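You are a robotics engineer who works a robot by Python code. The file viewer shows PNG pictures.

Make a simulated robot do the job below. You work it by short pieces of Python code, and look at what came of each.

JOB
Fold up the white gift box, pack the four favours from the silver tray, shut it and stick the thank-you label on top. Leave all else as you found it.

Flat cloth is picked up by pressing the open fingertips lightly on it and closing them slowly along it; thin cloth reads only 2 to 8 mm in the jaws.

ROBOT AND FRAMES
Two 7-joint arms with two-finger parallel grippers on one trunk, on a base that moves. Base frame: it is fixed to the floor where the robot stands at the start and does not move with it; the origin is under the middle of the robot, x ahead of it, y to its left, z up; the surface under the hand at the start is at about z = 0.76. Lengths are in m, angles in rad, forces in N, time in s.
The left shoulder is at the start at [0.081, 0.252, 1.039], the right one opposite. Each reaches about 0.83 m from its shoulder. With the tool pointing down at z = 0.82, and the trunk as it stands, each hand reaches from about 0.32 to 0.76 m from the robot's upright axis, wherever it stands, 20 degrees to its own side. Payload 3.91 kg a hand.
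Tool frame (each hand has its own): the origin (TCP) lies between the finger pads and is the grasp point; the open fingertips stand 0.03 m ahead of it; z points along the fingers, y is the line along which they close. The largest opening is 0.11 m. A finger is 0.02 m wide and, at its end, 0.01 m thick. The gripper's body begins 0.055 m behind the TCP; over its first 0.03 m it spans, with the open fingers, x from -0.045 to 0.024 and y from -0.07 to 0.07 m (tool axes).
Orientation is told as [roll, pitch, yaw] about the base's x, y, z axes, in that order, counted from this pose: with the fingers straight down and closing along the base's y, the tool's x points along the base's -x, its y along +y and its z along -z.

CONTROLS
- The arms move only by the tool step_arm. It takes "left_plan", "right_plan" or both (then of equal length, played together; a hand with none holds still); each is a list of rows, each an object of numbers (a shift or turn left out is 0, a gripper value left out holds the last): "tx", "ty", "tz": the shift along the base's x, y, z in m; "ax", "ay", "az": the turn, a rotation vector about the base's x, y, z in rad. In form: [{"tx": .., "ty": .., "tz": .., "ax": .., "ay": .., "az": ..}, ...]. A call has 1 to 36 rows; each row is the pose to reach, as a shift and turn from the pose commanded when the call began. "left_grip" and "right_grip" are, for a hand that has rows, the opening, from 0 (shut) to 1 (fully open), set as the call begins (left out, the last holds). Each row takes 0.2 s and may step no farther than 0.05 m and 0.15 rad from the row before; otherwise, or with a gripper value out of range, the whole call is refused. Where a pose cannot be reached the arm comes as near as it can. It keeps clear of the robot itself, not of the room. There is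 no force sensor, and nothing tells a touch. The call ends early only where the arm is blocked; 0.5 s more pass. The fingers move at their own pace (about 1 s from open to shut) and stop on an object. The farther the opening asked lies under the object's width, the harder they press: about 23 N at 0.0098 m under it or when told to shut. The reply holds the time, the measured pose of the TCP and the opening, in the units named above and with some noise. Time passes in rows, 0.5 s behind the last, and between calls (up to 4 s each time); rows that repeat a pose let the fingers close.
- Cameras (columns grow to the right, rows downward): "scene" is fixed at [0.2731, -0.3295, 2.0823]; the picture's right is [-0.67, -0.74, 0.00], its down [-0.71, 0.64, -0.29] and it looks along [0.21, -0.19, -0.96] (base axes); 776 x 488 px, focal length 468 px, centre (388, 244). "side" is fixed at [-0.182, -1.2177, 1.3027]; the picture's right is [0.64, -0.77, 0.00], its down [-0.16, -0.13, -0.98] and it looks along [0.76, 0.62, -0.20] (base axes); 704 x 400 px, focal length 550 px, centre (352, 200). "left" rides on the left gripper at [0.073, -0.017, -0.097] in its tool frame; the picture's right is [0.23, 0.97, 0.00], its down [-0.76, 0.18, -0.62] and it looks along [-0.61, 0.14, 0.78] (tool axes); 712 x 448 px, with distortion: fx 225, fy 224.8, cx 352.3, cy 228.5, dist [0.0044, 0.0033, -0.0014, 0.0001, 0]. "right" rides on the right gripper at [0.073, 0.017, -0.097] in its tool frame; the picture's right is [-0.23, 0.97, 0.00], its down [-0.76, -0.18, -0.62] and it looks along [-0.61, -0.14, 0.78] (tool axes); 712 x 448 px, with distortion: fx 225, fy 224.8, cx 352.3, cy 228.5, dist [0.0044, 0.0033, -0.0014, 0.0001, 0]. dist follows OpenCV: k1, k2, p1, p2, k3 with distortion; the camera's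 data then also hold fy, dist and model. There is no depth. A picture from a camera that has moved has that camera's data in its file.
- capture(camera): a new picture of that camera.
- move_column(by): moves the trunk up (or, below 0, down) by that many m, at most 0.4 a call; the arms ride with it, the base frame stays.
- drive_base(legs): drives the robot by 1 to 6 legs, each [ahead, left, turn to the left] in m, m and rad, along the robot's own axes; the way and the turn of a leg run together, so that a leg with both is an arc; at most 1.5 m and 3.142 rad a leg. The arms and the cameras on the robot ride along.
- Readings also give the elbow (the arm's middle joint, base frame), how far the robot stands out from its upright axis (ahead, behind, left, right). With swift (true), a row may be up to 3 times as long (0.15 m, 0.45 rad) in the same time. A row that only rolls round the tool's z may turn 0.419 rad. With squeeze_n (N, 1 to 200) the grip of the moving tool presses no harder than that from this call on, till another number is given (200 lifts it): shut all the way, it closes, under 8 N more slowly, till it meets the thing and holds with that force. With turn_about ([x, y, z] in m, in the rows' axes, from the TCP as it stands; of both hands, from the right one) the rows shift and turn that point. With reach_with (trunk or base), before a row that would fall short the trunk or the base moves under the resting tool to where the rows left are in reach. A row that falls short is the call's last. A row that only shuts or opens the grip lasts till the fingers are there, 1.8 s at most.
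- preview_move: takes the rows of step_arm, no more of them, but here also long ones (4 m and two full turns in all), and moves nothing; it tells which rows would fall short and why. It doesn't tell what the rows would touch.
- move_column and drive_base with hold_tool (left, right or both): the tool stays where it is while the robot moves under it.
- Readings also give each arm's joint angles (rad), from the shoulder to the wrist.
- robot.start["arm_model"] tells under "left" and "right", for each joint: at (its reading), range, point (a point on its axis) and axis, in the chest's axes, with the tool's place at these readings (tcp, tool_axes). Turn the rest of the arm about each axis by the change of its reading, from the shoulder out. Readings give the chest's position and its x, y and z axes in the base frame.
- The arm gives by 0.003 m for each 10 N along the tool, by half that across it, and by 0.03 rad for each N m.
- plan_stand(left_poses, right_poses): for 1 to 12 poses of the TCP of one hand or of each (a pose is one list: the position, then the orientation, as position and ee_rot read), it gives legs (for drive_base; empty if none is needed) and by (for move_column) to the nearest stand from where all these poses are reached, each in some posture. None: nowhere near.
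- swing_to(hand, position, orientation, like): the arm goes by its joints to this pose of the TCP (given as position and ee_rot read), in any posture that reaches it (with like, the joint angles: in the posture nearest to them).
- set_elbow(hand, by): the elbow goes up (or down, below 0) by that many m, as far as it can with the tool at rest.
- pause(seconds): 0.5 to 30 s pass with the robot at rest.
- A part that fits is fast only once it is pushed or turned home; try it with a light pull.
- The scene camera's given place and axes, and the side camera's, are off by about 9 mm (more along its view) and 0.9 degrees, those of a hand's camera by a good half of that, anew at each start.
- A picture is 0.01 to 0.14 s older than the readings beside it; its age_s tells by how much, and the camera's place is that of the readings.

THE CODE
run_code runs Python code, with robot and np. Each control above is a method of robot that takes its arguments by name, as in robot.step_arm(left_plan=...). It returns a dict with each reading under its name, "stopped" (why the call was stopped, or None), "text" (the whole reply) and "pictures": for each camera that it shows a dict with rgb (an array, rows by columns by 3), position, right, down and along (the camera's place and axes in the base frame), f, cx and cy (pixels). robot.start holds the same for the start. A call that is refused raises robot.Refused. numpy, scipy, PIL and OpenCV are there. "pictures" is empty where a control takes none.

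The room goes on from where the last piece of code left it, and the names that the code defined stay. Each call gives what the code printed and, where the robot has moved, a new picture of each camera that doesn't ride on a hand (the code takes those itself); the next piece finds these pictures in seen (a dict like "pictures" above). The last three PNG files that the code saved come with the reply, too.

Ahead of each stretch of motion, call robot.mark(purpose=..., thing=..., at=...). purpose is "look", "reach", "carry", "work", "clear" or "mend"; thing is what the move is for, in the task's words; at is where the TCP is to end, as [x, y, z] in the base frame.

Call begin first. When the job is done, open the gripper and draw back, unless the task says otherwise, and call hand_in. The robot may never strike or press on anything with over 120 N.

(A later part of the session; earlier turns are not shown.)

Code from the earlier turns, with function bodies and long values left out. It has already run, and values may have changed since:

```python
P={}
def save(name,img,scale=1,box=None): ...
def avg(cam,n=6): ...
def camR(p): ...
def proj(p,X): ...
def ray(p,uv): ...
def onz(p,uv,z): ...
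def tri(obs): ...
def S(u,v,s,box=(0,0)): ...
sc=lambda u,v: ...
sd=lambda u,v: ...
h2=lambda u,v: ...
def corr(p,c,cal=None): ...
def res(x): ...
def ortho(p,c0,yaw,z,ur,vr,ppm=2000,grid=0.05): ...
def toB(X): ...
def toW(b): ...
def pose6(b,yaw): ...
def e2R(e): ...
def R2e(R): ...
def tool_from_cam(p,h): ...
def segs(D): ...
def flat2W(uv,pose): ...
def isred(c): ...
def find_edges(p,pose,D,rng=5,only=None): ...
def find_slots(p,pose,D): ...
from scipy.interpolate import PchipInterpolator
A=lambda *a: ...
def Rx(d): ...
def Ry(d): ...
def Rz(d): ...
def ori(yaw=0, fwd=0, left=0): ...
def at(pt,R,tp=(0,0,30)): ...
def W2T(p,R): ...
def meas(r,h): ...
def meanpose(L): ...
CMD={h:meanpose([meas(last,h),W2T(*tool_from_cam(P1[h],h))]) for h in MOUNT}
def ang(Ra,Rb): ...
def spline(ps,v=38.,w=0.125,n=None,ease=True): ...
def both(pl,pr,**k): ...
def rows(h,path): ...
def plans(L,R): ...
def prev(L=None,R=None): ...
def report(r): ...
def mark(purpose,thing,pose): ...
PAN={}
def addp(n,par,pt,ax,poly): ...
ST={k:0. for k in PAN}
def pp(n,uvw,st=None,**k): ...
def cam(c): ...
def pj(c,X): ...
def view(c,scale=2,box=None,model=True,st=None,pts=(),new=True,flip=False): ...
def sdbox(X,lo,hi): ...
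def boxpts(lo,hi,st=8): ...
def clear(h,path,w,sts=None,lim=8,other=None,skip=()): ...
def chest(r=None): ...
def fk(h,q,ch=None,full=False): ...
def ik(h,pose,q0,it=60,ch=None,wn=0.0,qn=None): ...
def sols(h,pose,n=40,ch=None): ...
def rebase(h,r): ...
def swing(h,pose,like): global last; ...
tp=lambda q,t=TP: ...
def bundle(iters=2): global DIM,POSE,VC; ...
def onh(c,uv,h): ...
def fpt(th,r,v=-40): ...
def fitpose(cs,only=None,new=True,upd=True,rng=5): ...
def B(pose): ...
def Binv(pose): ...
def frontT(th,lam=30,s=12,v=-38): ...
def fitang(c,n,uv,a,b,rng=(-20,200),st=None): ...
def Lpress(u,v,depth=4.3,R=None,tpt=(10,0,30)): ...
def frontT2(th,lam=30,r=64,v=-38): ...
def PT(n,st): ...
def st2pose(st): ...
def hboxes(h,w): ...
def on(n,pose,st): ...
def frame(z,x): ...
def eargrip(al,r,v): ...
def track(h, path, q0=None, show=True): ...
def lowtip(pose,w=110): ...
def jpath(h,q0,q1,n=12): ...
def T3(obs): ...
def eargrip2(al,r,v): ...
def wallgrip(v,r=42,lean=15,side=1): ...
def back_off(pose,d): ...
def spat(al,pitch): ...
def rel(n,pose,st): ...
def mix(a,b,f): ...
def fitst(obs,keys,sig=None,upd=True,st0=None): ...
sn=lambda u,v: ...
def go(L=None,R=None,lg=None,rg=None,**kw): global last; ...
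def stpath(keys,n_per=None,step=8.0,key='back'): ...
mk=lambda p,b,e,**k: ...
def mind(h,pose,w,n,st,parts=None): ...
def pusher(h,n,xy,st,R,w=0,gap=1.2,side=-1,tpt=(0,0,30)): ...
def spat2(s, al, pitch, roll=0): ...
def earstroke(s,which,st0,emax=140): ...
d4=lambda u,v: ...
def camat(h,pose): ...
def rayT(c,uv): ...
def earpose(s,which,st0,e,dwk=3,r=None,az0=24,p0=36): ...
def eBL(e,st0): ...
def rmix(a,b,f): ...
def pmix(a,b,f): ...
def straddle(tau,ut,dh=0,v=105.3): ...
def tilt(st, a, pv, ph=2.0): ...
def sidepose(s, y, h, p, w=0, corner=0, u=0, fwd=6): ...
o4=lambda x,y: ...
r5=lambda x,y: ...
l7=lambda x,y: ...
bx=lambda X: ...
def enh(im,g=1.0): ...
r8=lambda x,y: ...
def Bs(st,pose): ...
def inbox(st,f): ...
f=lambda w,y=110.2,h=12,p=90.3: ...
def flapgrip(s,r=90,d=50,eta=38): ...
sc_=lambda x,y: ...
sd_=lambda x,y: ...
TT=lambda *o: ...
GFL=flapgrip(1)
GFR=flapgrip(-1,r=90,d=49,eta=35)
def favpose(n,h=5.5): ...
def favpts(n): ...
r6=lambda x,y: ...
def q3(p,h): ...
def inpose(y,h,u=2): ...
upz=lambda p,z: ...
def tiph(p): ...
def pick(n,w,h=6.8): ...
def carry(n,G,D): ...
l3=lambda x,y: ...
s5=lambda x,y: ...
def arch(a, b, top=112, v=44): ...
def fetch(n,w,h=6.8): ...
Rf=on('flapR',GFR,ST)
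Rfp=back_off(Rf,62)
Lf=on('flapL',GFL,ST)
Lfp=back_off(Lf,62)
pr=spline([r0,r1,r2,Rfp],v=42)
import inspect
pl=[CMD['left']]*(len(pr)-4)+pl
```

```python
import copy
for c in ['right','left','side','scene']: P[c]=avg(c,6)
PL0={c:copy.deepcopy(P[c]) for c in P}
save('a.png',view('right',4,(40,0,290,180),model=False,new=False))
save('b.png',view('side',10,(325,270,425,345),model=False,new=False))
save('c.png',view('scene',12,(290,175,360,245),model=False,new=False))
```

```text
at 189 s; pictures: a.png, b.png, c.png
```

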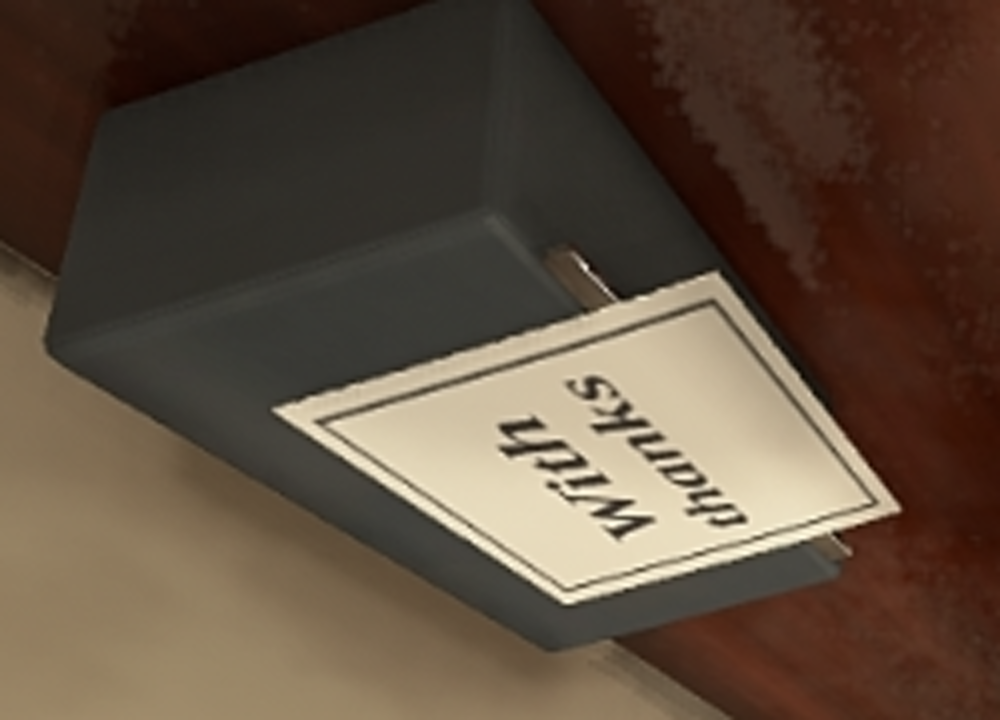

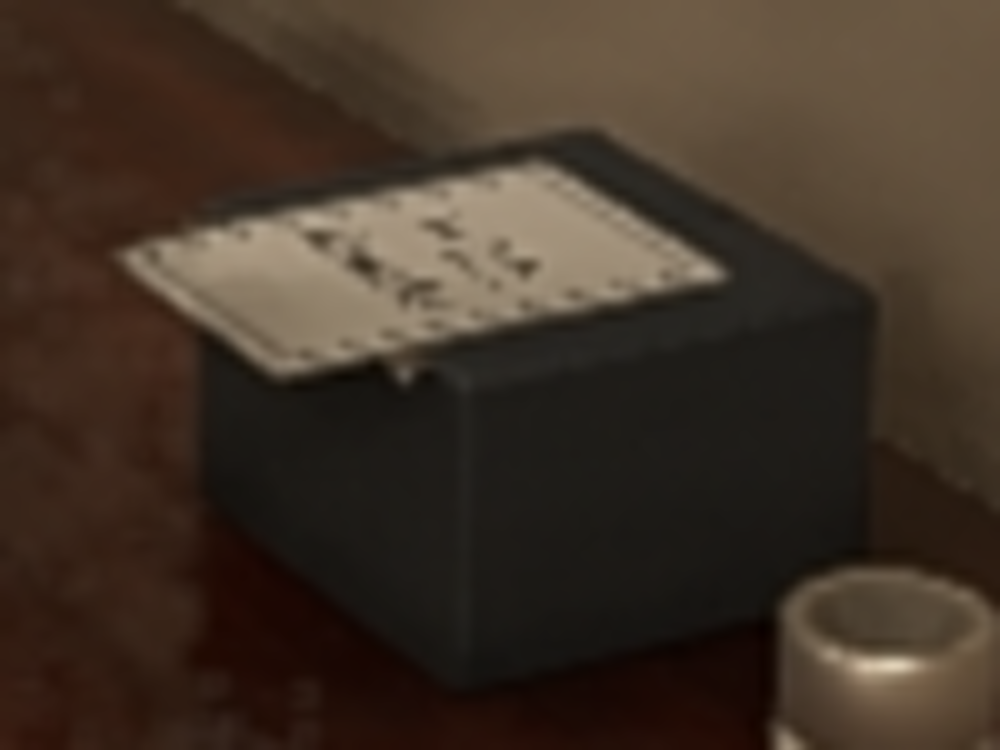

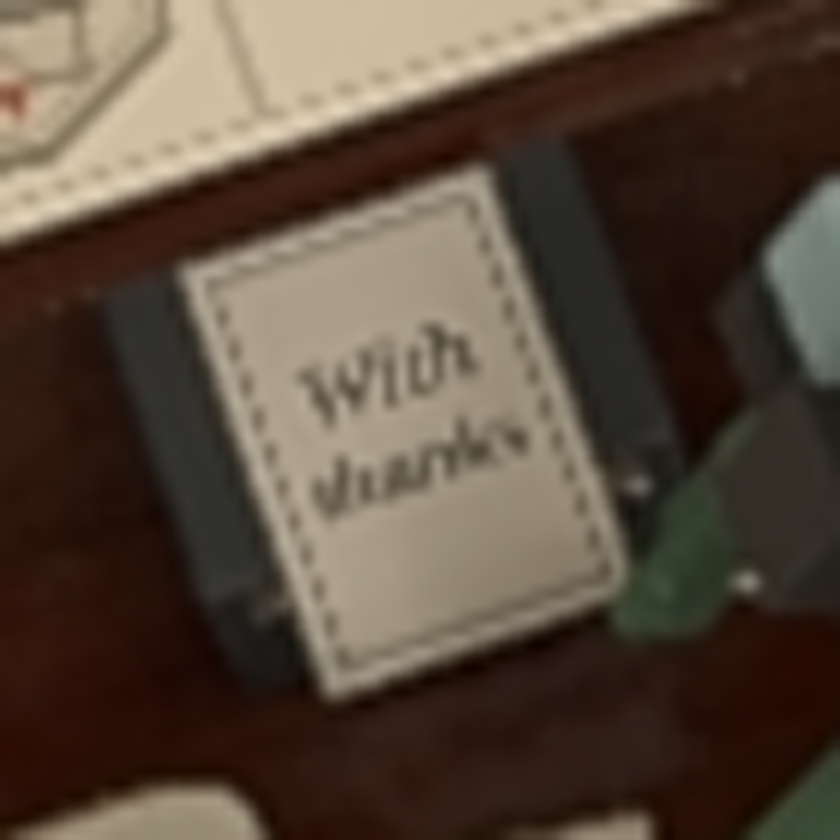

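```python
r_=lambda u,v:S(u,v,4,(40,0)); s_=lambda u,v:S(u,v,10,(325,270)); c_=lambda u,v:S(u,v,12,(290,175))
LC={}
for n,a,b,c in [('FR',r_(718,270),s_(278,378),c_(635,590)),('FL',r_(901,511),s_(113,257),c_(328,700)),('BR',r_(271,409),s_(733,274),c_(486,163)),('BL',r_(564,605),s_(541,158),c_(178,268))]:
    print(n,TT(('right',a),('side',b)),TT(('right',a),('scene',c)),TT(('side',b),('scene',c)))
for n,a,b in [('dispFRtop',r_(492,212),s_(462,376)),('dispBRtop',r_(45,352),s_(876,300)),('dispFRbot',r_(512,-15),s_(458,692)),('dispBLtop',r_(552,652),s_(590,127)),('blade',r_(570,245),s_(405,378))]:
    print(n,TT(('right',a),('side',b)))
```

```text
FR ([220.8, -291.0, 72.6], 0.8) ([220.4, -290.9, 72.1], 1.3) ([219.6, -290.8, 72.4], 0.3)
FL ([222.4, -212.9, 71.6], 0.4) ([220.2, -214.8, 73.0], 1.3) ([219.6, -214.9, 72.5], 0.5)
BR ([336.4, -291.4, 74.1], 0.1) ([333.1, -292.7, 76.7], 1.1) ([334.5, -292.7, 74.5], 0.4)
BL ([332.3, -218.7, 78.0], 0.5) ([334.7, -215.4, 75.2], 1.3) ([333.6, -215.0, 75.8], 0.2)
dispFRtop ([251.7, -314.5, 75.7], 0.4)
dispBRtop ([361.4, -312.3, 71.6], 1.3)
dispFRbot ([254.2, -312.0, 1.8], 0.7)
dispBLtop ([360.6, -195.8, 72.9], 0.4)
blade ([244.7, -303.7, 72.7], 1.0)
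at 189 s; pictures: none, as the robot has not moved
```

```python
LAB=dict(u0=220.5,u1=335,vR=-291.5,vL=-214.5,h=73.5)
def SS(f,l,b=None,**k):
    s=dict(ST); s.update(flapL=f,flapR=f,lid=l,back=ST['back'] if b is None else b); s.update(k); return s
keys=[(0,0,87.5),(25,0,87.5),(50,0,87.5),(75,2,87.5),(92,6,88),(94,20,89),(93,33,90),(92,45,90)]
K=np.array(keys,float)
d=np.r_[0,np.cumsum(np.hypot(np.diff(K[:,0]),np.diff(K[:,1]+K[:,2])))]
F=PchipInterpolator(d,K)
N=22; wt=np.ones(N); wt[0]=.6; wt[-1]=.4; wt[-2]=.8
xs=np.cumsum(wt)/wt.sum()*d[-1]
sts=[SS(*F(x)) for x in xs]
pL=[on('flapL',GFL,s) for s in sts]; pR=[on('flapR',GFR,s) for s in sts]
print([tuple(np.round(F(x))) for x in xs])
aL=spline([CMD['left'],Lf],n=3); aR=spline([CMD['right'],Rf],n=3)
prev(aL+pL,aR+pR)
clear('left',pL,3,sts,lim=10,other=(pR,3),skip=('flapL',)); clear('right',pR,3,sts,lim=10,skip=('flapR',))
track('left',aL+pL); print(); track('right',aR+pR)
print([np.round(tp(p,(0,0,30))) for p in pR[::3]])
```

```text
[(np.float64(4.0), np.float64(0.0), np.float64(88.0)), (np.float64(10.0), np.float64(0.0), np.float64(88.0)), (np.float64(17.0), np.float64(0.0), np.float64(88.0)), (np.float64(23.0), np.float64(0.0), np.float64(88.0)), (np.float64(30.0), np.float64(0.0), np.float64(88.0)), (np.float64(36.0), np.float64(0.0), np.float64(88.0)), (np.float64(42.0), np.float64(0.0), np.float64(88.0)), (np.float64(49.0), np.float64(0.0), np.float64(88.0)), (np.float64(55.0), np.float64(0.0), np.float64(88.0)), (np.float64(62.0), np.float64(1.0), np.float64(88.0)), (np.float64(68.0), np.float64(1.0), np.float64(88.0)), (np.float64(75.0), np.float64(2.0), np.float64(88.0)), (np.float64(82.0), np.float64(3.0), np.float64(88.0)), (np.float64(89.0), np.float64(4.0), np.float64(88.0)), (np.float64(92.0), np.float64(7.0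), np.float64(88.0)), (np.float64(93.0), np.float64(12.0), np.float64(88.0)), (np.float64(94.0), np.float64(19.0), np.float64(89.0)), (np.float64(94.0), np.float64(25.0), np.float64(89.0)), (np.float64(93.0), np.float64(31.0), np.float64(90.0)), (np.float64(93.0), np.float64(37.0), np.float64(90.0)), (np.float64(92.0), np.float64(42.0), np.float64(90.0)), (np.float64(92.0), np.float64(45.0), np.float64(90.0))]
preview: every row is in reach
clear left {}
clear right {}
[ 2.15  0.41 -1.26  1.06  1.95 -1.44 -0.86] err 0.0 wrist [124. 200. 375.] elbow [-132.  353.  298.]
[ 2.12  0.39 -1.27  1.07  1.94 -1.4  -0.85] err 0.0 wrist [124. 187. 359.] elbow [-131.  348.  290.]
[ 2.1   0.37 -1.29  1.07  1.93 -1.37 -0.85] err 0.0 wrist [123. 175. 343.] elbow [-129.  342.  282.]
[ 2.1   0.41 -1.3   1.15  1.9  -1.32 -0.74] err 0.0 wrist [111. 174. 343.] elbow [-132.  354.  282.]
[ 2.11  0.46 -1.32  1.28  1.85 -1.24 -0.56] err 0.0 wrist [ 90. 171. 344.] elbow [-138.  369.  283.]
[ 2.12  0.5  -1.35  1.39  1.78 -1.17 -0.38] err 0.0 wrist [ 70. 166. 345.] elbow [-143.  381.  287.]
[ 2.14  0.53 -1.39  1.48  1.7  -1.12 -0.19] err 0.0 wrist [ 51. 158. 346.] elbow [-146.  389.  292.]
[ 2.16  0.54 -1.42  1.56  1.62 -1.08  0.01] err 0.0 wrist [ 32. 148. 347.] elbow [-148.  394.  298.]
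[ 2.19  0.54 -1.46  1.63  1.53 -1.07  0.21] err 0.0 wrist [ 15. 137. 347.] elbow [-149.  395.  305.]
[ 2.22  0.53 -1.49  1.68  1.43 -1.08  0.41] err 0.0 wrist [ -1. 123. 348.] elbow [-148.  392.  313.]
[ 2.24  0.51 -1.52  1.72  1.35 -1.11  0.61] err 0.0 wrist [-15. 108. 349.] elbow [-146.  386.  319.]
[ 2.26  0.48 -1.54  1.75  1.28 -1.15  0.79] err 0.0 wrist [-28.  91. 349.] elbow [-143.  377.  325.]
[ 2.28  0.45 -1.56  1.77  1.21 -1.21  0.96] err 0.0 wrist [-40.  73. 348.] elbow [-139.  365.  331.]
[ 2.29  0.4  -1.58  1.78  1.15 -1.27  1.12] err 0.0 wrist [-52.  54. 347.] elbow [-135.  351.  335.]
[ 2.31  0.35 -1.59  1.78  1.11 -1.35  1.27] err 0.0 wrist [-61.  34. 345.] elbow [-131.  335.  339.]
[ 2.32  0.29 -1.61  1.77  1.07 -1.43  1.42] err 0.0 wrist [-70.  11. 341.] elbow [-127.  314.  342.]
[ 2.33  0.23 -1.63  1.75  1.04 -1.5   1.57] err 0.0 wrist [-79. -12. 336.] elbow [-124.  293.  346.]
[ 2.34  0.19 -1.66  1.76  1.   -1.54  1.67] err 0.0 wrist [-90. -23. 327.] elbow [-123.  283.  349.]
[ 2.35  0.18 -1.73  1.84  0.9  -1.57  1.81] err 0.0 wrist [-115.  -28.  304.] elbow [-123.  278.  351.]
[ 2.35  0.15 -1.81  1.92  0.76 -1.62  1.95] err 0.0 wrist [-143.  -30.  273.] elbow [-122.  268.  350.]
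[ 2.35  0.11 -1.9   1.97  0.64 -1.67  2.07] err 0.0 wrist [-164.  -30.  242.] elbow [-122.  257.  348.]
[ 2.35  0.07 -1.99  2.    0.52 -1.73  2.16] err 0.0 wrist [-181.  -28.  210.] elbow [-121.  244.  343.]
[ 2.32  0.02 -2.08  2.01  0.41 -1.81  2.24] err 0.0 wrist [-194.  -27.  177.] elbow [-120.  230.  333.]
[ 2.29 -0.01 -2.14  2.    0.31 -1.87  2.28] err 0.0 wrist [-201.  -26.  149.] elbow [-119.  218.  320.]
[ 2.26 -0.03 -2.17  1.99  0.26 -1.91  2.29] err 0.0 wrist [-204.  -25.  135.] elbow [-119.  214.  310.]

[ 2.29  0.58 -1.53  0.72  2.17 -1.68 -1.36] err 0.0 wrist [ 138. -404.  383.] elbow [-166. -413.  332.]
[ 2.27  0.59 -1.54  0.79  2.18 -1.63 -1.34] err 0.0 wrist [ 137. -392.  366.] elbow [-167. -417.  324.]
[ 2.24  0.6  -1.56  0.84  2.19 -1.57 -1.32] err 0.0 wrist [ 136. -380.  349.] elbow [-168. -420.  317.]
[ 2.25  0.66 -1.57  0.94  2.19 -1.51 -1.22] err 0.0 wrist [ 125. -380.  350.] elbow [-177. -435.  318.]
[ 2.26  0.73 -1.59  1.09  2.17 -1.4  -1.07] err 0.0 wrist [ 105. -378.  351.] elbow [-192. -455.  320.]
[ 2.28  0.79 -1.61  1.22  2.13 -1.31 -0.91] err 0.0 wrist [  86. -374.  352.] elbow [-205. -471.  322.]
[ 2.3   0.84 -1.63  1.34  2.08 -1.23 -0.75] err 0.0 wrist [  67. -367.  352.] elbow [-217. -484.  325.]
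[ 2.33  0.88 -1.66  1.44  2.02 -1.15 -0.58] err 0.0 wrist [  49. -359.  353.] elbow [-228. -493.  329.]
[ 2.36  0.91 -1.69  1.54  1.95 -1.09 -0.4 ] err 0.0 wrist [  33. -349.  354.] elbow [-236. -500.  334.]
[ 2.4   0.93 -1.73  1.62  1.87 -1.04 -0.21] err 0.0 wrist [  17. -337.  355.] elbow [-242. -504.  339.]
[ 2.43  0.94 -1.76  1.69  1.77 -1.01 -0.01] err 0.0 wrist [   3. -323.  355.] elbow [-245. -506.  344.]
[ 2.45  0.94 -1.78  1.76  1.67 -1.    0.2 ] err 0.0 wrist [ -10. -308.  355.] elbow [-246. -506.  348.]
[ 2.47  0.93 -1.79  1.82  1.56 -1.01  0.41] err 0.0 wrist [ -23. -291.  355.] elbow [-246. -504.  352.]
[ 2.48  0.92 -1.8   1.88  1.45 -1.04  0.62] err 0.0 wrist [ -34. -274.  353.] elbow [-243. -501.  355.]
[ 2.48  0.89 -1.8   1.92  1.35 -1.08  0.81] err 0.0 wrist [ -45. -255.  351.] elbow [-238. -496.  357.]
[ 2.48  0.86 -1.8   1.96  1.26 -1.15  1.02] err 0.0 wrist [ -55. -234.  348.] elbow [-230. -488.  360.]
[ 2.47  0.82 -1.79  2.    1.17 -1.23  1.23] err 0.0 wrist [ -65. -213.  343.] elbow [-220. -479.  360.]
[ 2.45  0.81 -1.79  2.05  1.08 -1.27  1.35] err 0.0 wrist [ -77. -203.  335.] elbow [-217. -476.  357.]
[ 2.42  0.84 -1.81  2.15  0.91 -1.29  1.48] err 0.0 wrist [-103. -200.  313.] elbow [-221. -483.  348.]
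[ 2.37  0.86 -1.85  2.26  0.67 -1.32  1.63] err 0.0 wrist [-131. -199.  282.] elbow [-224. -489.  334.]
[ 2.32  0.88 -1.89  2.33  0.46 -1.36  1.73] err 0.0 wrist [-154. -200.  253.] elbow [-226. -493.  319.]
[ 2.25  0.88 -1.94  2.37  0.23 -1.41  1.8 ] err 0.0 wrist [-172. -202.  221.] elbow [-226. -495.  302.]
[ 2.18  0.88 -2.    2.39  0.   -1.45  1.86] err 0.0 wrist [-186. -204.  189.] elbow [-226. -495.  283.]
[ 2.11  0.88 -2.03  2.38 -0.18 -1.49  1.9 ] err 0.0 wrist [-194. -205.  161.] elbow [-226. -494.  266.]
[ 2.06  0.88 -2.04  2.37 -0.27 -1.51  1.91] err 0.0 wrist [-198. -206.  147.] elbow [-227. -494.  256.]
[array([ 122., -254.,  169.]), array([ 106., -250.,  170.]), array([  92., -242.,  171.]), array([  81., -229.,  171.]), array([  71., -213.,  169.]), array([  55., -204.,  159.]), array([  29., -204.,  132.]), array([  19., -206.,  109.])]
at 189 s; pictures: scene, side
```

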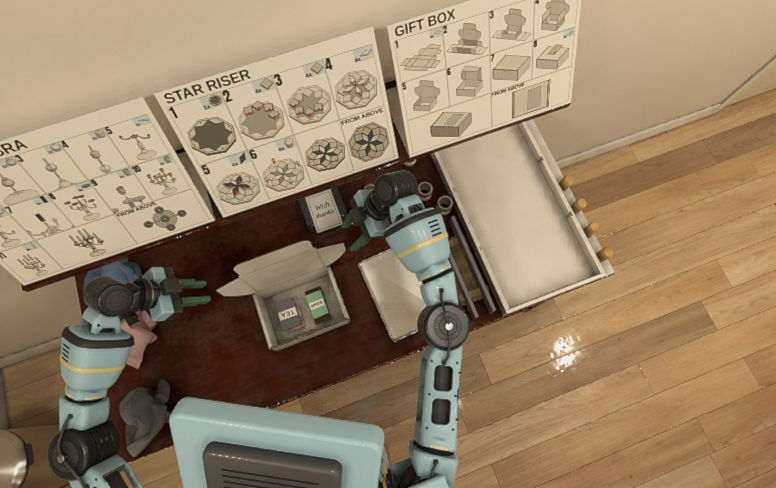

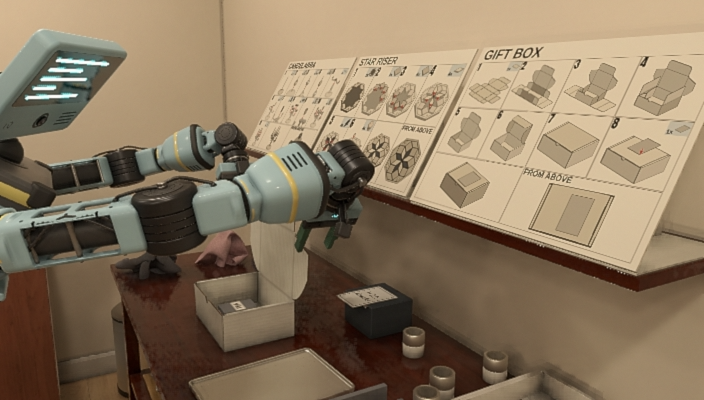

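```python
mark('reach','the side flaps of the gift box lid',Rf)
go(L=aL,R=aR,lg=24,rg=24)
go(L=[Lf],R=[Rf],lg=0,rg=0)
save('a.png',view('right',1.5,model=['flapR','lid','tuck','outR'])); save('b.png',view('left',1.5,model=['flapL','lid','tuck','outL']))
```

```text
t 189.9 stopped None
l tip [117.9  39.1 167.8] err [-0.9  0.1 -1.5] rot [ 0.22 -0.03 -0.16] w 24.4 q [2.096, 0.37, -1.267, 1.07, 1.909, -1.386, -0.843]
r tip [ 125.  -253.9  170. ] err [-0.7 -0.   0.6] rot [ 0.01 -0.16 -0.08] w 24.3 q [2.246, 0.606, -1.55, 0.843, 2.185, -1.576, -1.314]
t 190.7 stopped None
l tip [118.2  39.3 167.6] err [-0.7  0.2 -1.7] rot [ 0.22 -0.05 -0.13] w 2.5 q [2.094, 0.37, -1.267, 1.07, 1.908, -1.384, -0.841]
r tip [ 125. -254.  170.] err [-0.6 -0.1  0.7] rot [ 0.04 -0.05 -0.05] w 2.2 q [2.246, 0.604, -1.55, 0.841, 2.185, -1.578, -1.316]
at 191 s; pictures: scene, side, a.png, b.png
```

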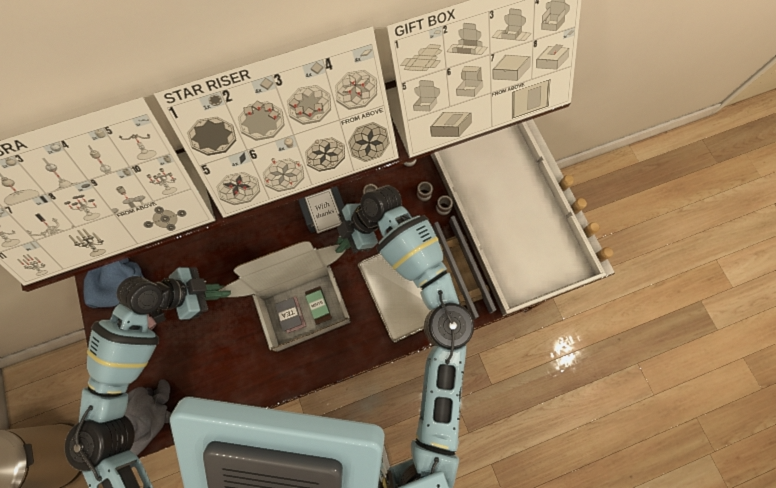

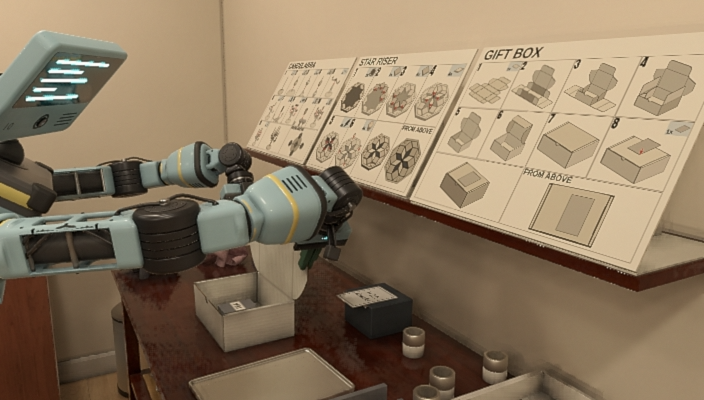

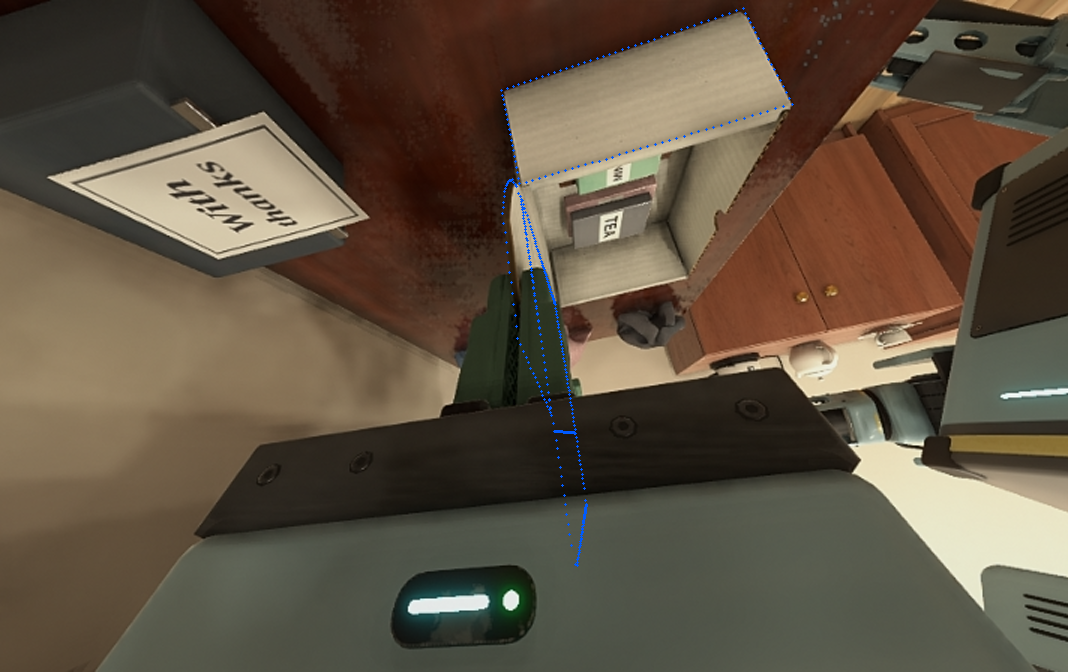

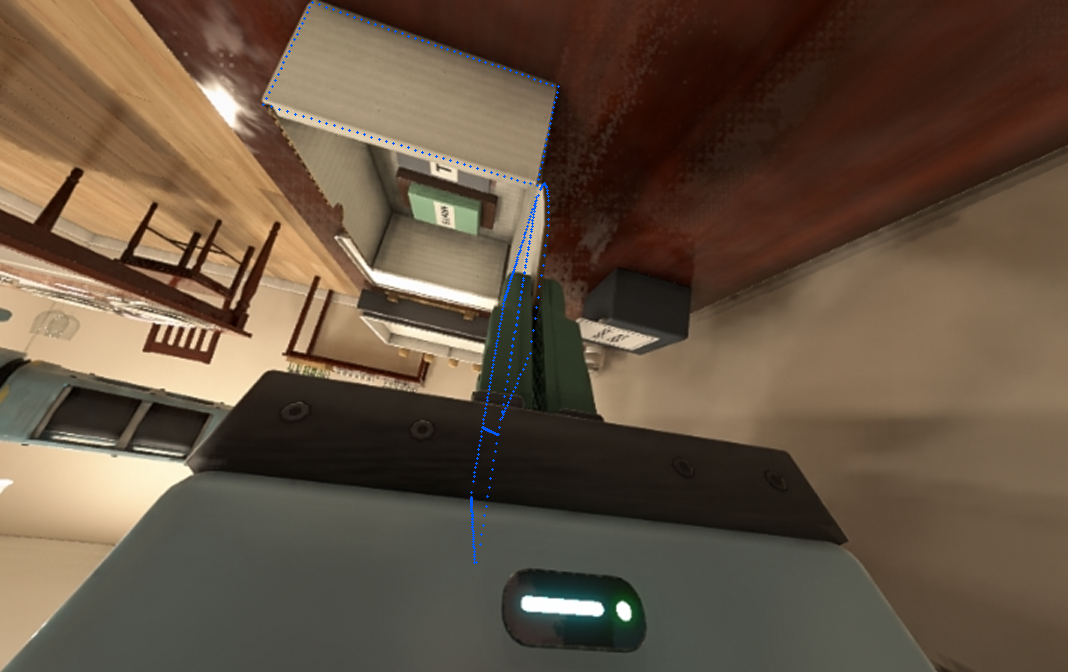

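```python
PL1={c:copy.deepcopy(P[c]) for c in ['right','left']}
mark('work','fold the lid flaps of the gift box inward',pR[14])
go(L=pL[:15],R=pR[:15])
st=sts[14]
save('a.png',view('right',1.5,st=st)); save('b.png',view('left',1.5,st=st)); save('c.png',view('side',3,(170,130,400,370),st=st))
```

```text
t 194.3 stopped None
l tip [ 58.5 -14.7 164.3] err [ 0.3 -0.2 -0.8] rot [-0.    0.14 -0.06] w 2.5 q [2.309, 0.199, -1.63, 1.761, 0.979, -1.566, 1.651]
r tip [  64.1 -204.8  166.4] err [ 0.4 -0.4  1.1] rot [ 0.04 -0.23  0.05] w 2.2 q [2.515, 0.801, -1.864, 2.047, 1.1, -1.227, 1.372]
at 194 s; pictures: scene, side, a.png, b.png, c.png
```

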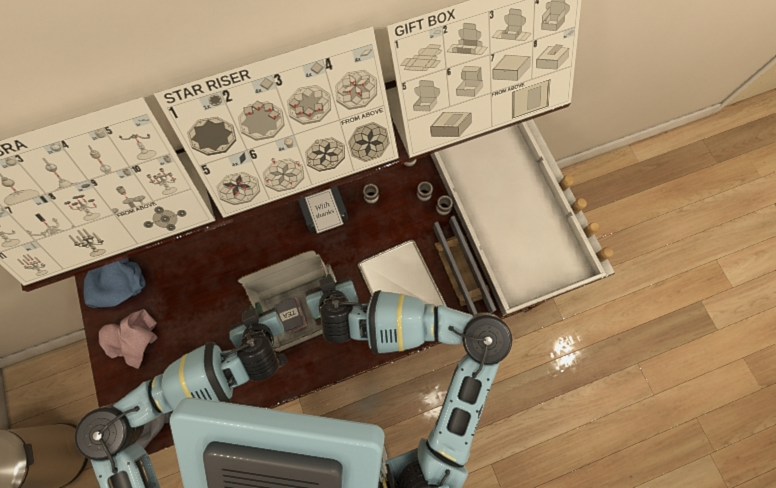

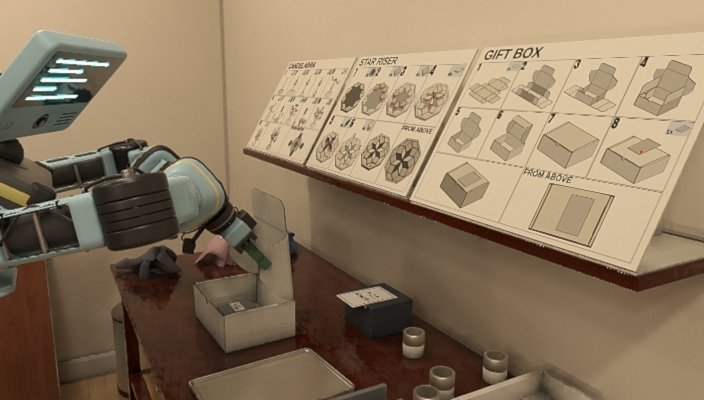

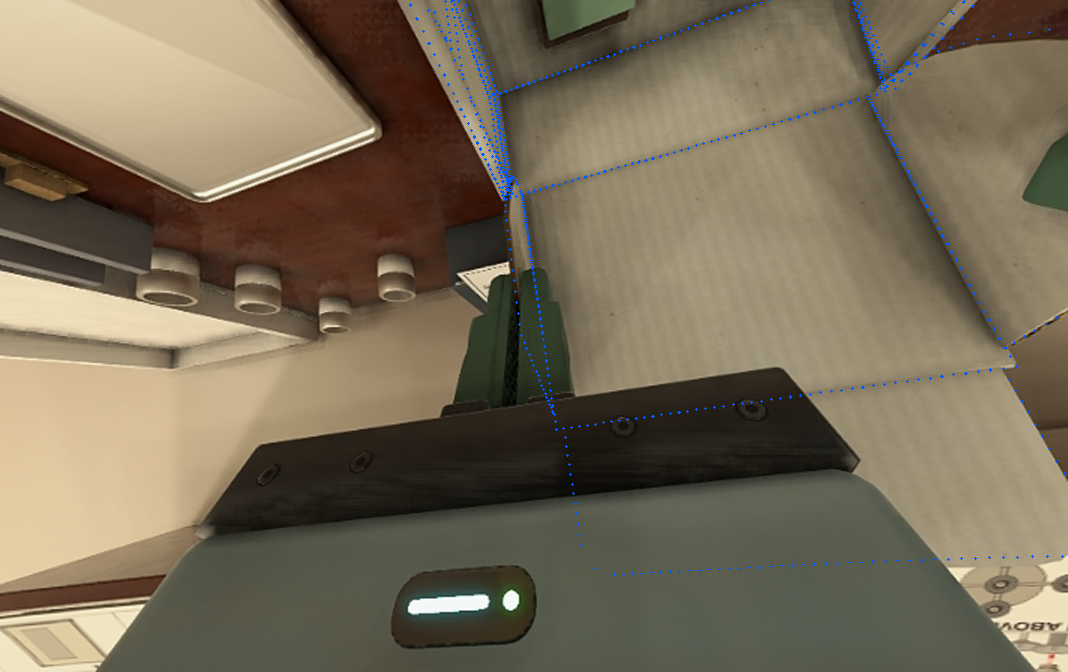

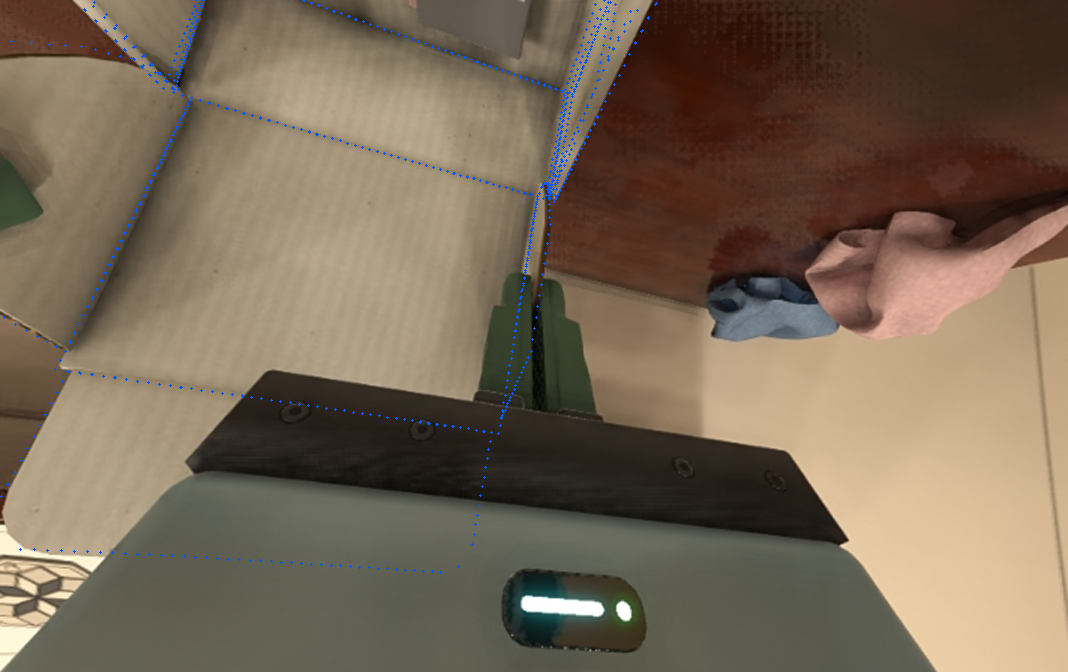

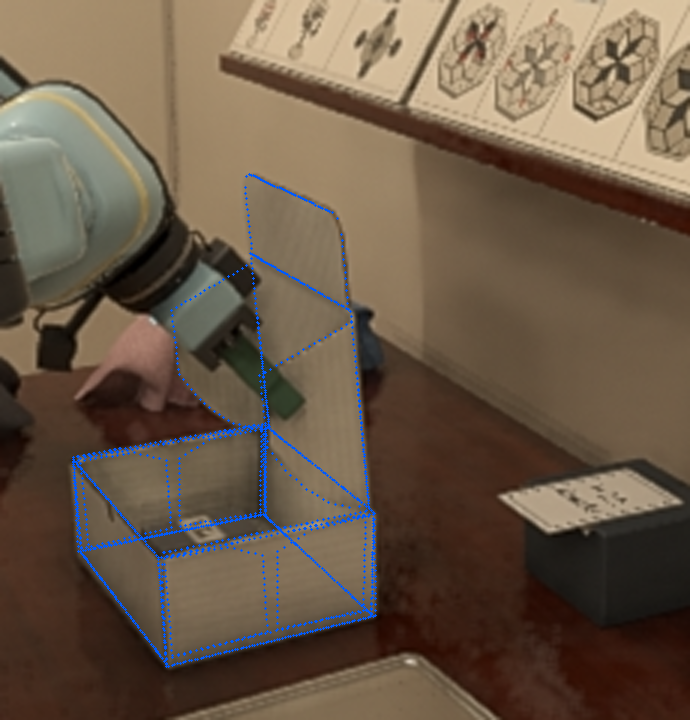

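```python
mark('work','lower the lid of the gift box with its flaps inside',pR[-1])
go(L=pL[15:],R=pR[15:])
st=sts[-1]
save('a.png',view('right',1.5,st=st)); save('b.png',view('left',1.5,st=st)); save('c.png',view('side',3,(150,160,380,390),st=st))
```

```text
t 196.2 stopped None
l tip [ 13.4 -15.  109.5] err [-0.4  0.   1.7] rot [-0.1  -0.02  0.19] w 2.5 q [2.206, 0.012, -2.114, 1.984, 0.19, -1.923, 2.213]
r tip [  18.7 -206.   108.7] err [-0.2 -0.4  0.1] rot [ 0.12 -0.32  0.09] w 2.2 q [2.15, 0.848, -2.133, 2.368, -0.257, -1.522, 1.977]
at 196 s; pictures: scene, side, a.png, b.png, c.png
```

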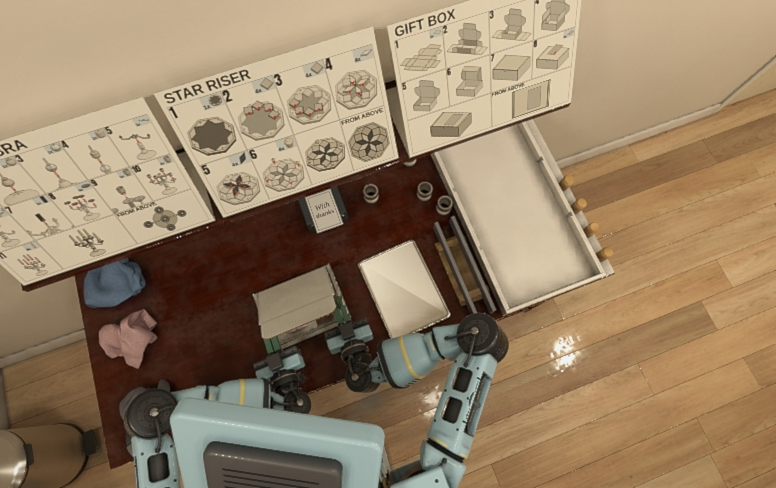

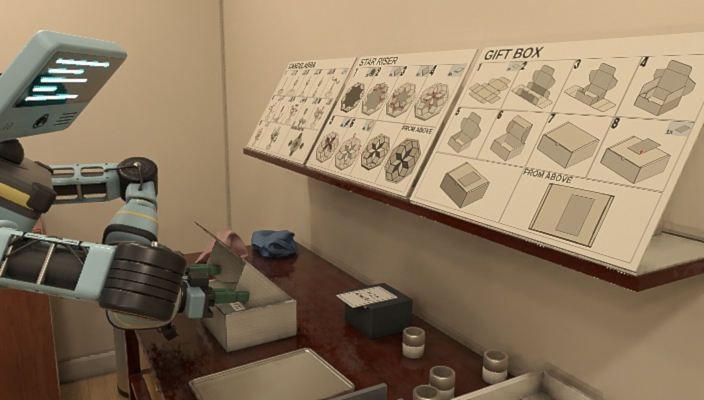

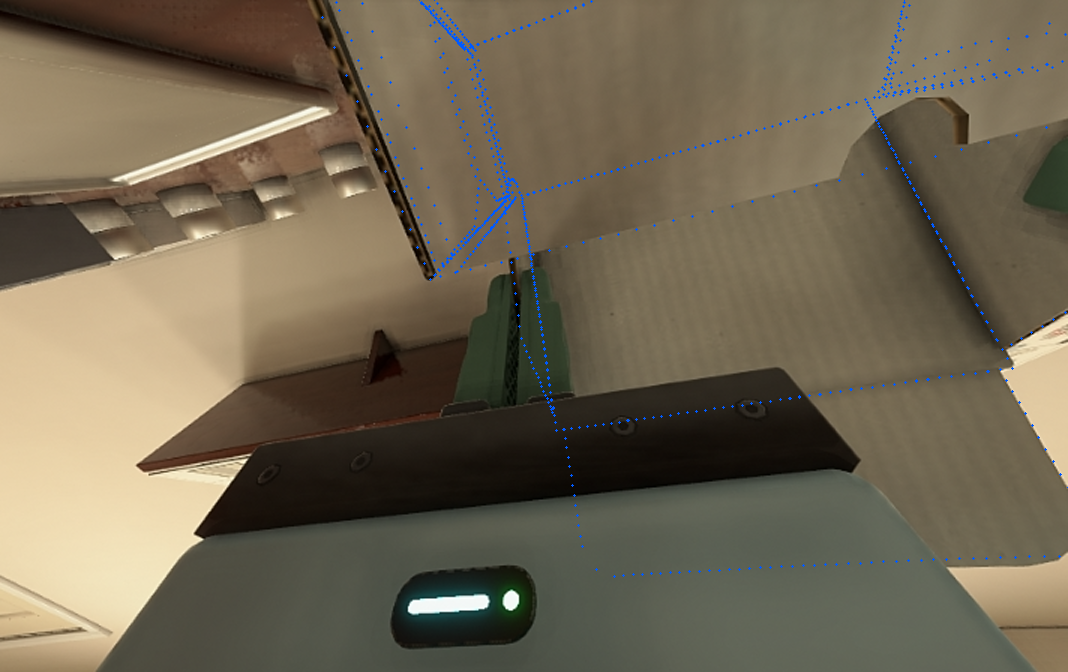

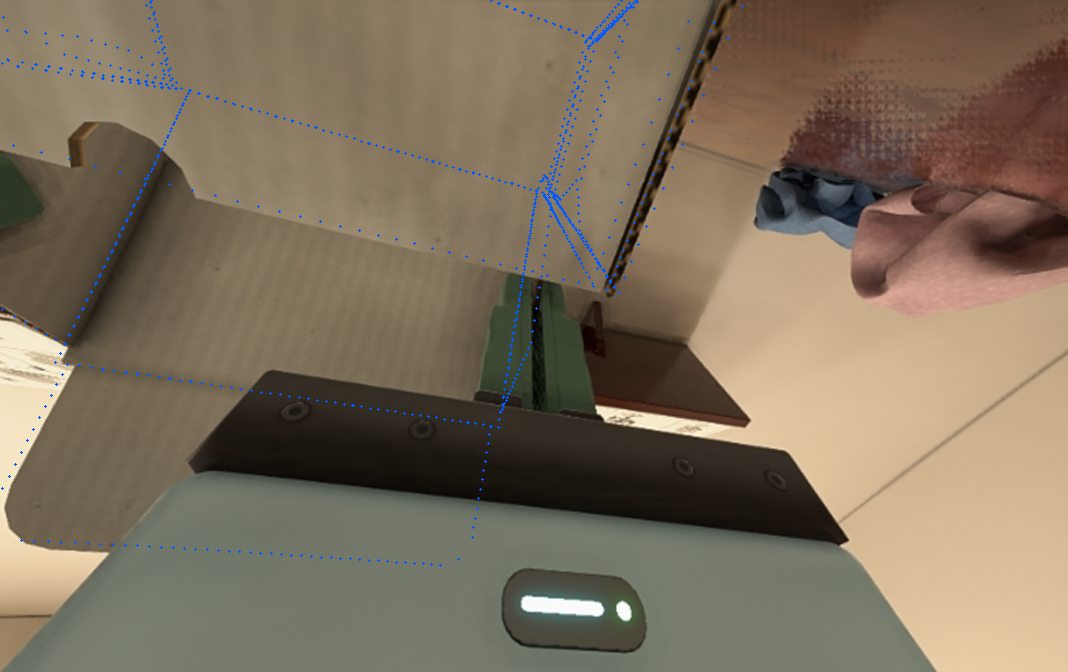

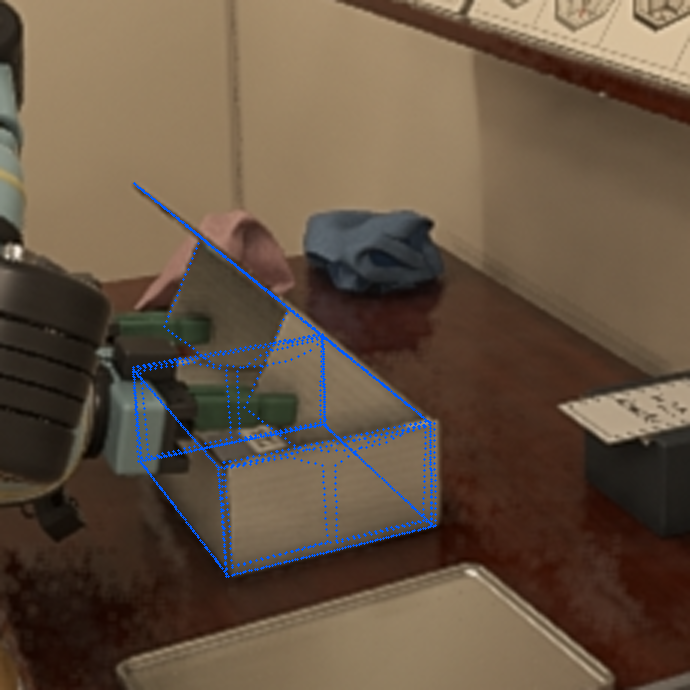

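```python
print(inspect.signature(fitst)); print({n:PAN[n][3] for n in ['front','outR','outL','back','lid','tuck','flapR']})
save('a.png',view('side',8,(185,215,310,360),st=st,model=False)); save('b.png',view('scene',8,(245,250,360,355),st=st,model=['front','outR','outL','back','lid','tuck']))
```

```text
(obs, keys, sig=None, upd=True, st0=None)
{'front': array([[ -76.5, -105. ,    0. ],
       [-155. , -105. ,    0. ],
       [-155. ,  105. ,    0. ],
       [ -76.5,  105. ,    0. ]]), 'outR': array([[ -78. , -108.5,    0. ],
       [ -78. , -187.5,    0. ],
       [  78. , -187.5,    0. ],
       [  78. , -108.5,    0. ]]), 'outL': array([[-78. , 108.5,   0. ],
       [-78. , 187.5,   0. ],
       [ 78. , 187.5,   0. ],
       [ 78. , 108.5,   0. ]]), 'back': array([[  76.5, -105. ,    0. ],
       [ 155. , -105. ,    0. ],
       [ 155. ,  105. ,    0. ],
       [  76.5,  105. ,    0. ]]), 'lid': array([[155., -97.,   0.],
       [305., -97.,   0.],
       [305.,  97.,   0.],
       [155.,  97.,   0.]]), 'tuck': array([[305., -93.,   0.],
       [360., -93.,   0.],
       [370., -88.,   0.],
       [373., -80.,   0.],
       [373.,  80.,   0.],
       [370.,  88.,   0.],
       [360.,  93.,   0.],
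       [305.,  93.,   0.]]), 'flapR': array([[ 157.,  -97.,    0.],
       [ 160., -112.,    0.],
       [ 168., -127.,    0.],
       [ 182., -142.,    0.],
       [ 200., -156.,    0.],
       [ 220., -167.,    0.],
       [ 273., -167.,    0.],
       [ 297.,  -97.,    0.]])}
at 196 s; pictures: a.png, b.png
```

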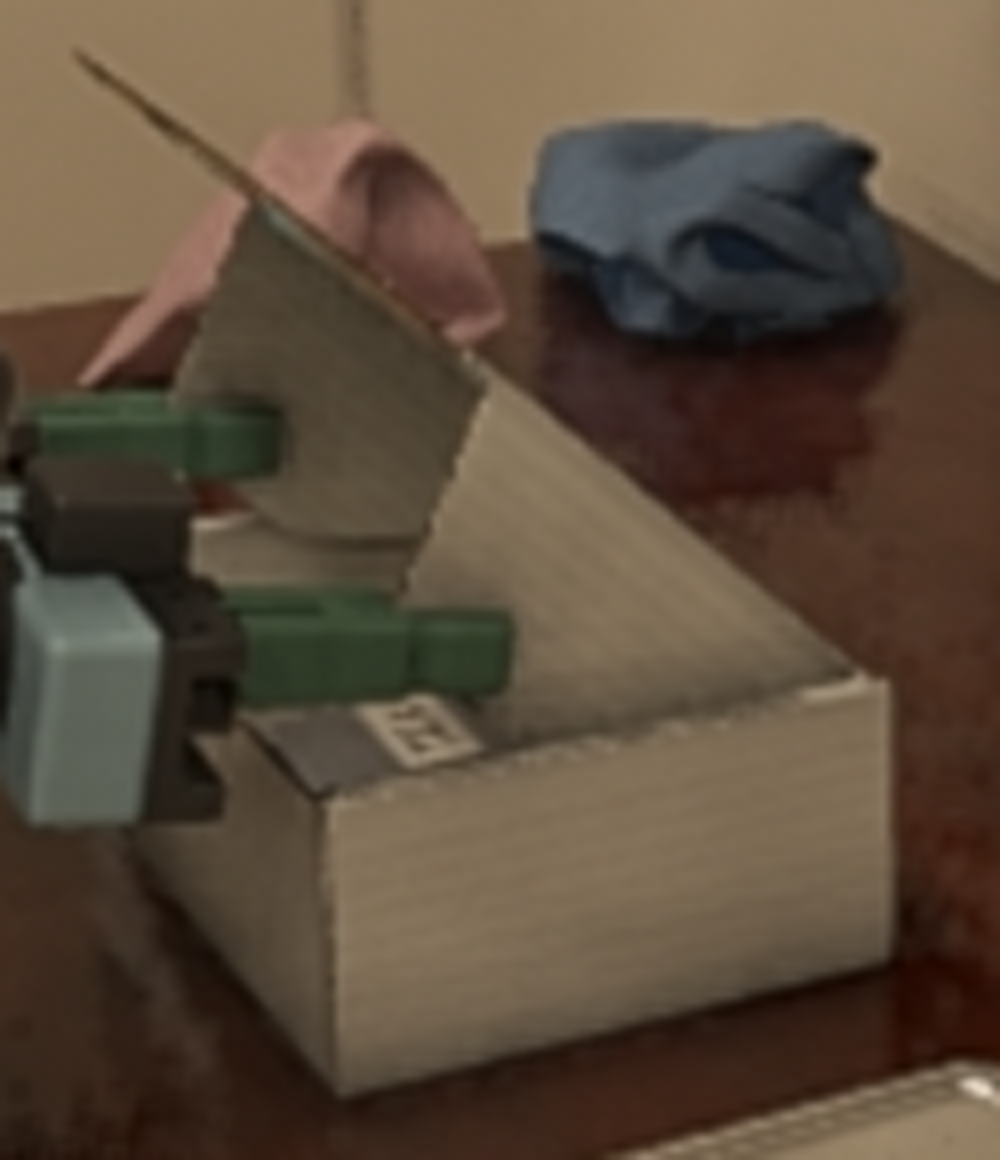

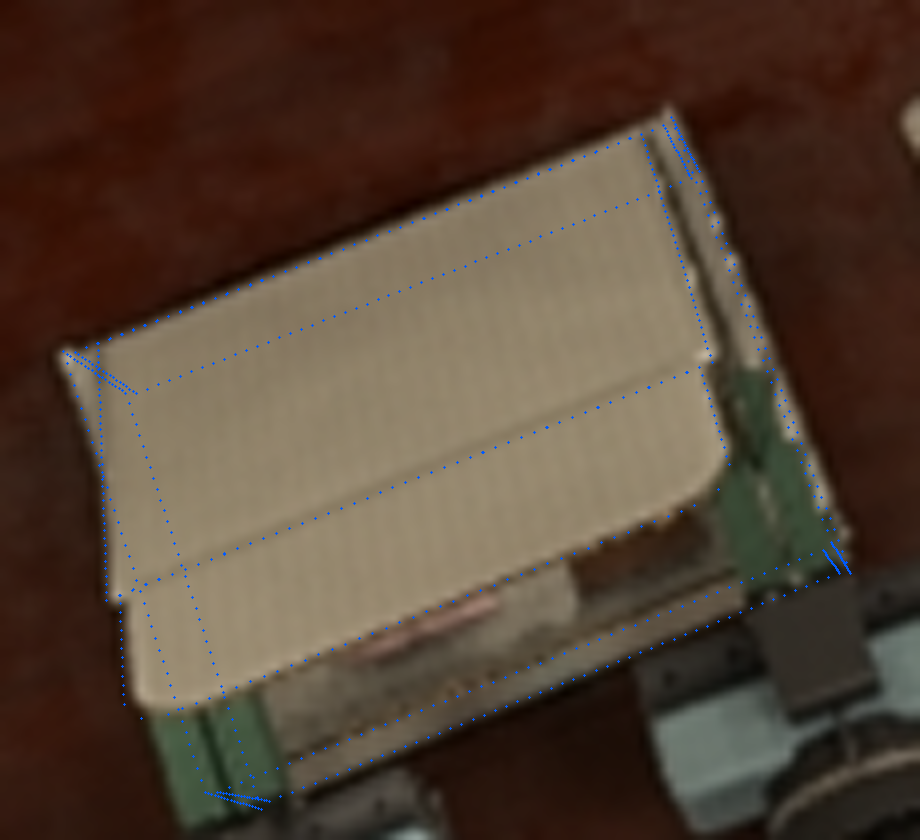

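```python
s_=lambda u,v:S(u,v,8,(185,215)); c_=lambda u,v:S(u,v,8,(245,250)); h_=lambda u,v:S(u,v,1.5,(0,0))
t=1.15
obs=[('side','outR',(-78,-108.5,-t),s_(338,1096)),('side','outR',(78,-108.5,-t),s_(892,962)),('side','outR',(78,-188.5,-t),s_(888,680)),('side','outR',(-78,-188.5,-t),s_(330,800)),
('scene','outR',(78,-188.5,-t),c_(671,106)),('scene','outL',(78,188.5,-t),c_(60,350)),
('scene','lid',(305,97,-t),c_(108,600)),('scene','lid',(305,-97,-t),c_(718,355)),('side','lid',(305,-97,-t),s_(468,350)),
('right','outR',(-78,-188.5,-t),h_(427,279)),('left','outL',(-78,188.5,-t),h_(613,295)),
('right','lid',(305,97,t),h_(1012,366)),('left','lid',(305,-97,t),h_(62,362))]
ST=dict(st)
print(fitst(obs,['du','dv','dyaw','lid'],upd=True)); print(ST)
save('a.png',view('side',5,(185,215,310,360),new=False)); save('b.png',view('right',1.5,new=False)); save('c.png',view('left',1.5,new=False))
```

```text
{'du': 40.3, 'dv': -110.0, 'dyaw': 2.2, 'lid': 44.8} res [ 0.2  0.3  0.2 -0.4  0.3  0.4 -0.2  0.6 -0.5  0.1 -0.6  0.4 -0.3 -0.8 -1.3 -1.   2.2  0.8  0.3  0.8  1.4  0.  -0.3  0.8 -0.8 -3.5]
{'du': 40.3275880530877, 'dv': -109.98501262257952, 'dyaw': 2.246688016111053, 'lid': 44.81517302638012}
{'base': 0.0, 'front': 88, 'back': np.float64(90.0), 'lid': 44.81517302638012, 'tuck': 0, 'eFL': 90, 'eBL': 90, 'flapL': np.float64(92.0), 'outL': 90, 'spL': 87, 'inL': 93, 'eFR': 90, 'eBR': 90, 'flapR': np.float64(92.0), 'outR': 90, 'spR': 87, 'inR': 93, 'du': 40.3275880530877, 'dv': -109.98501262257952, 'dyaw': 2.246688016111053, 'dh': 1.0, 'pitch': 0.0, 'roll': 0.0}
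at 196 s; pictures: a.png, b.png, c.png
```

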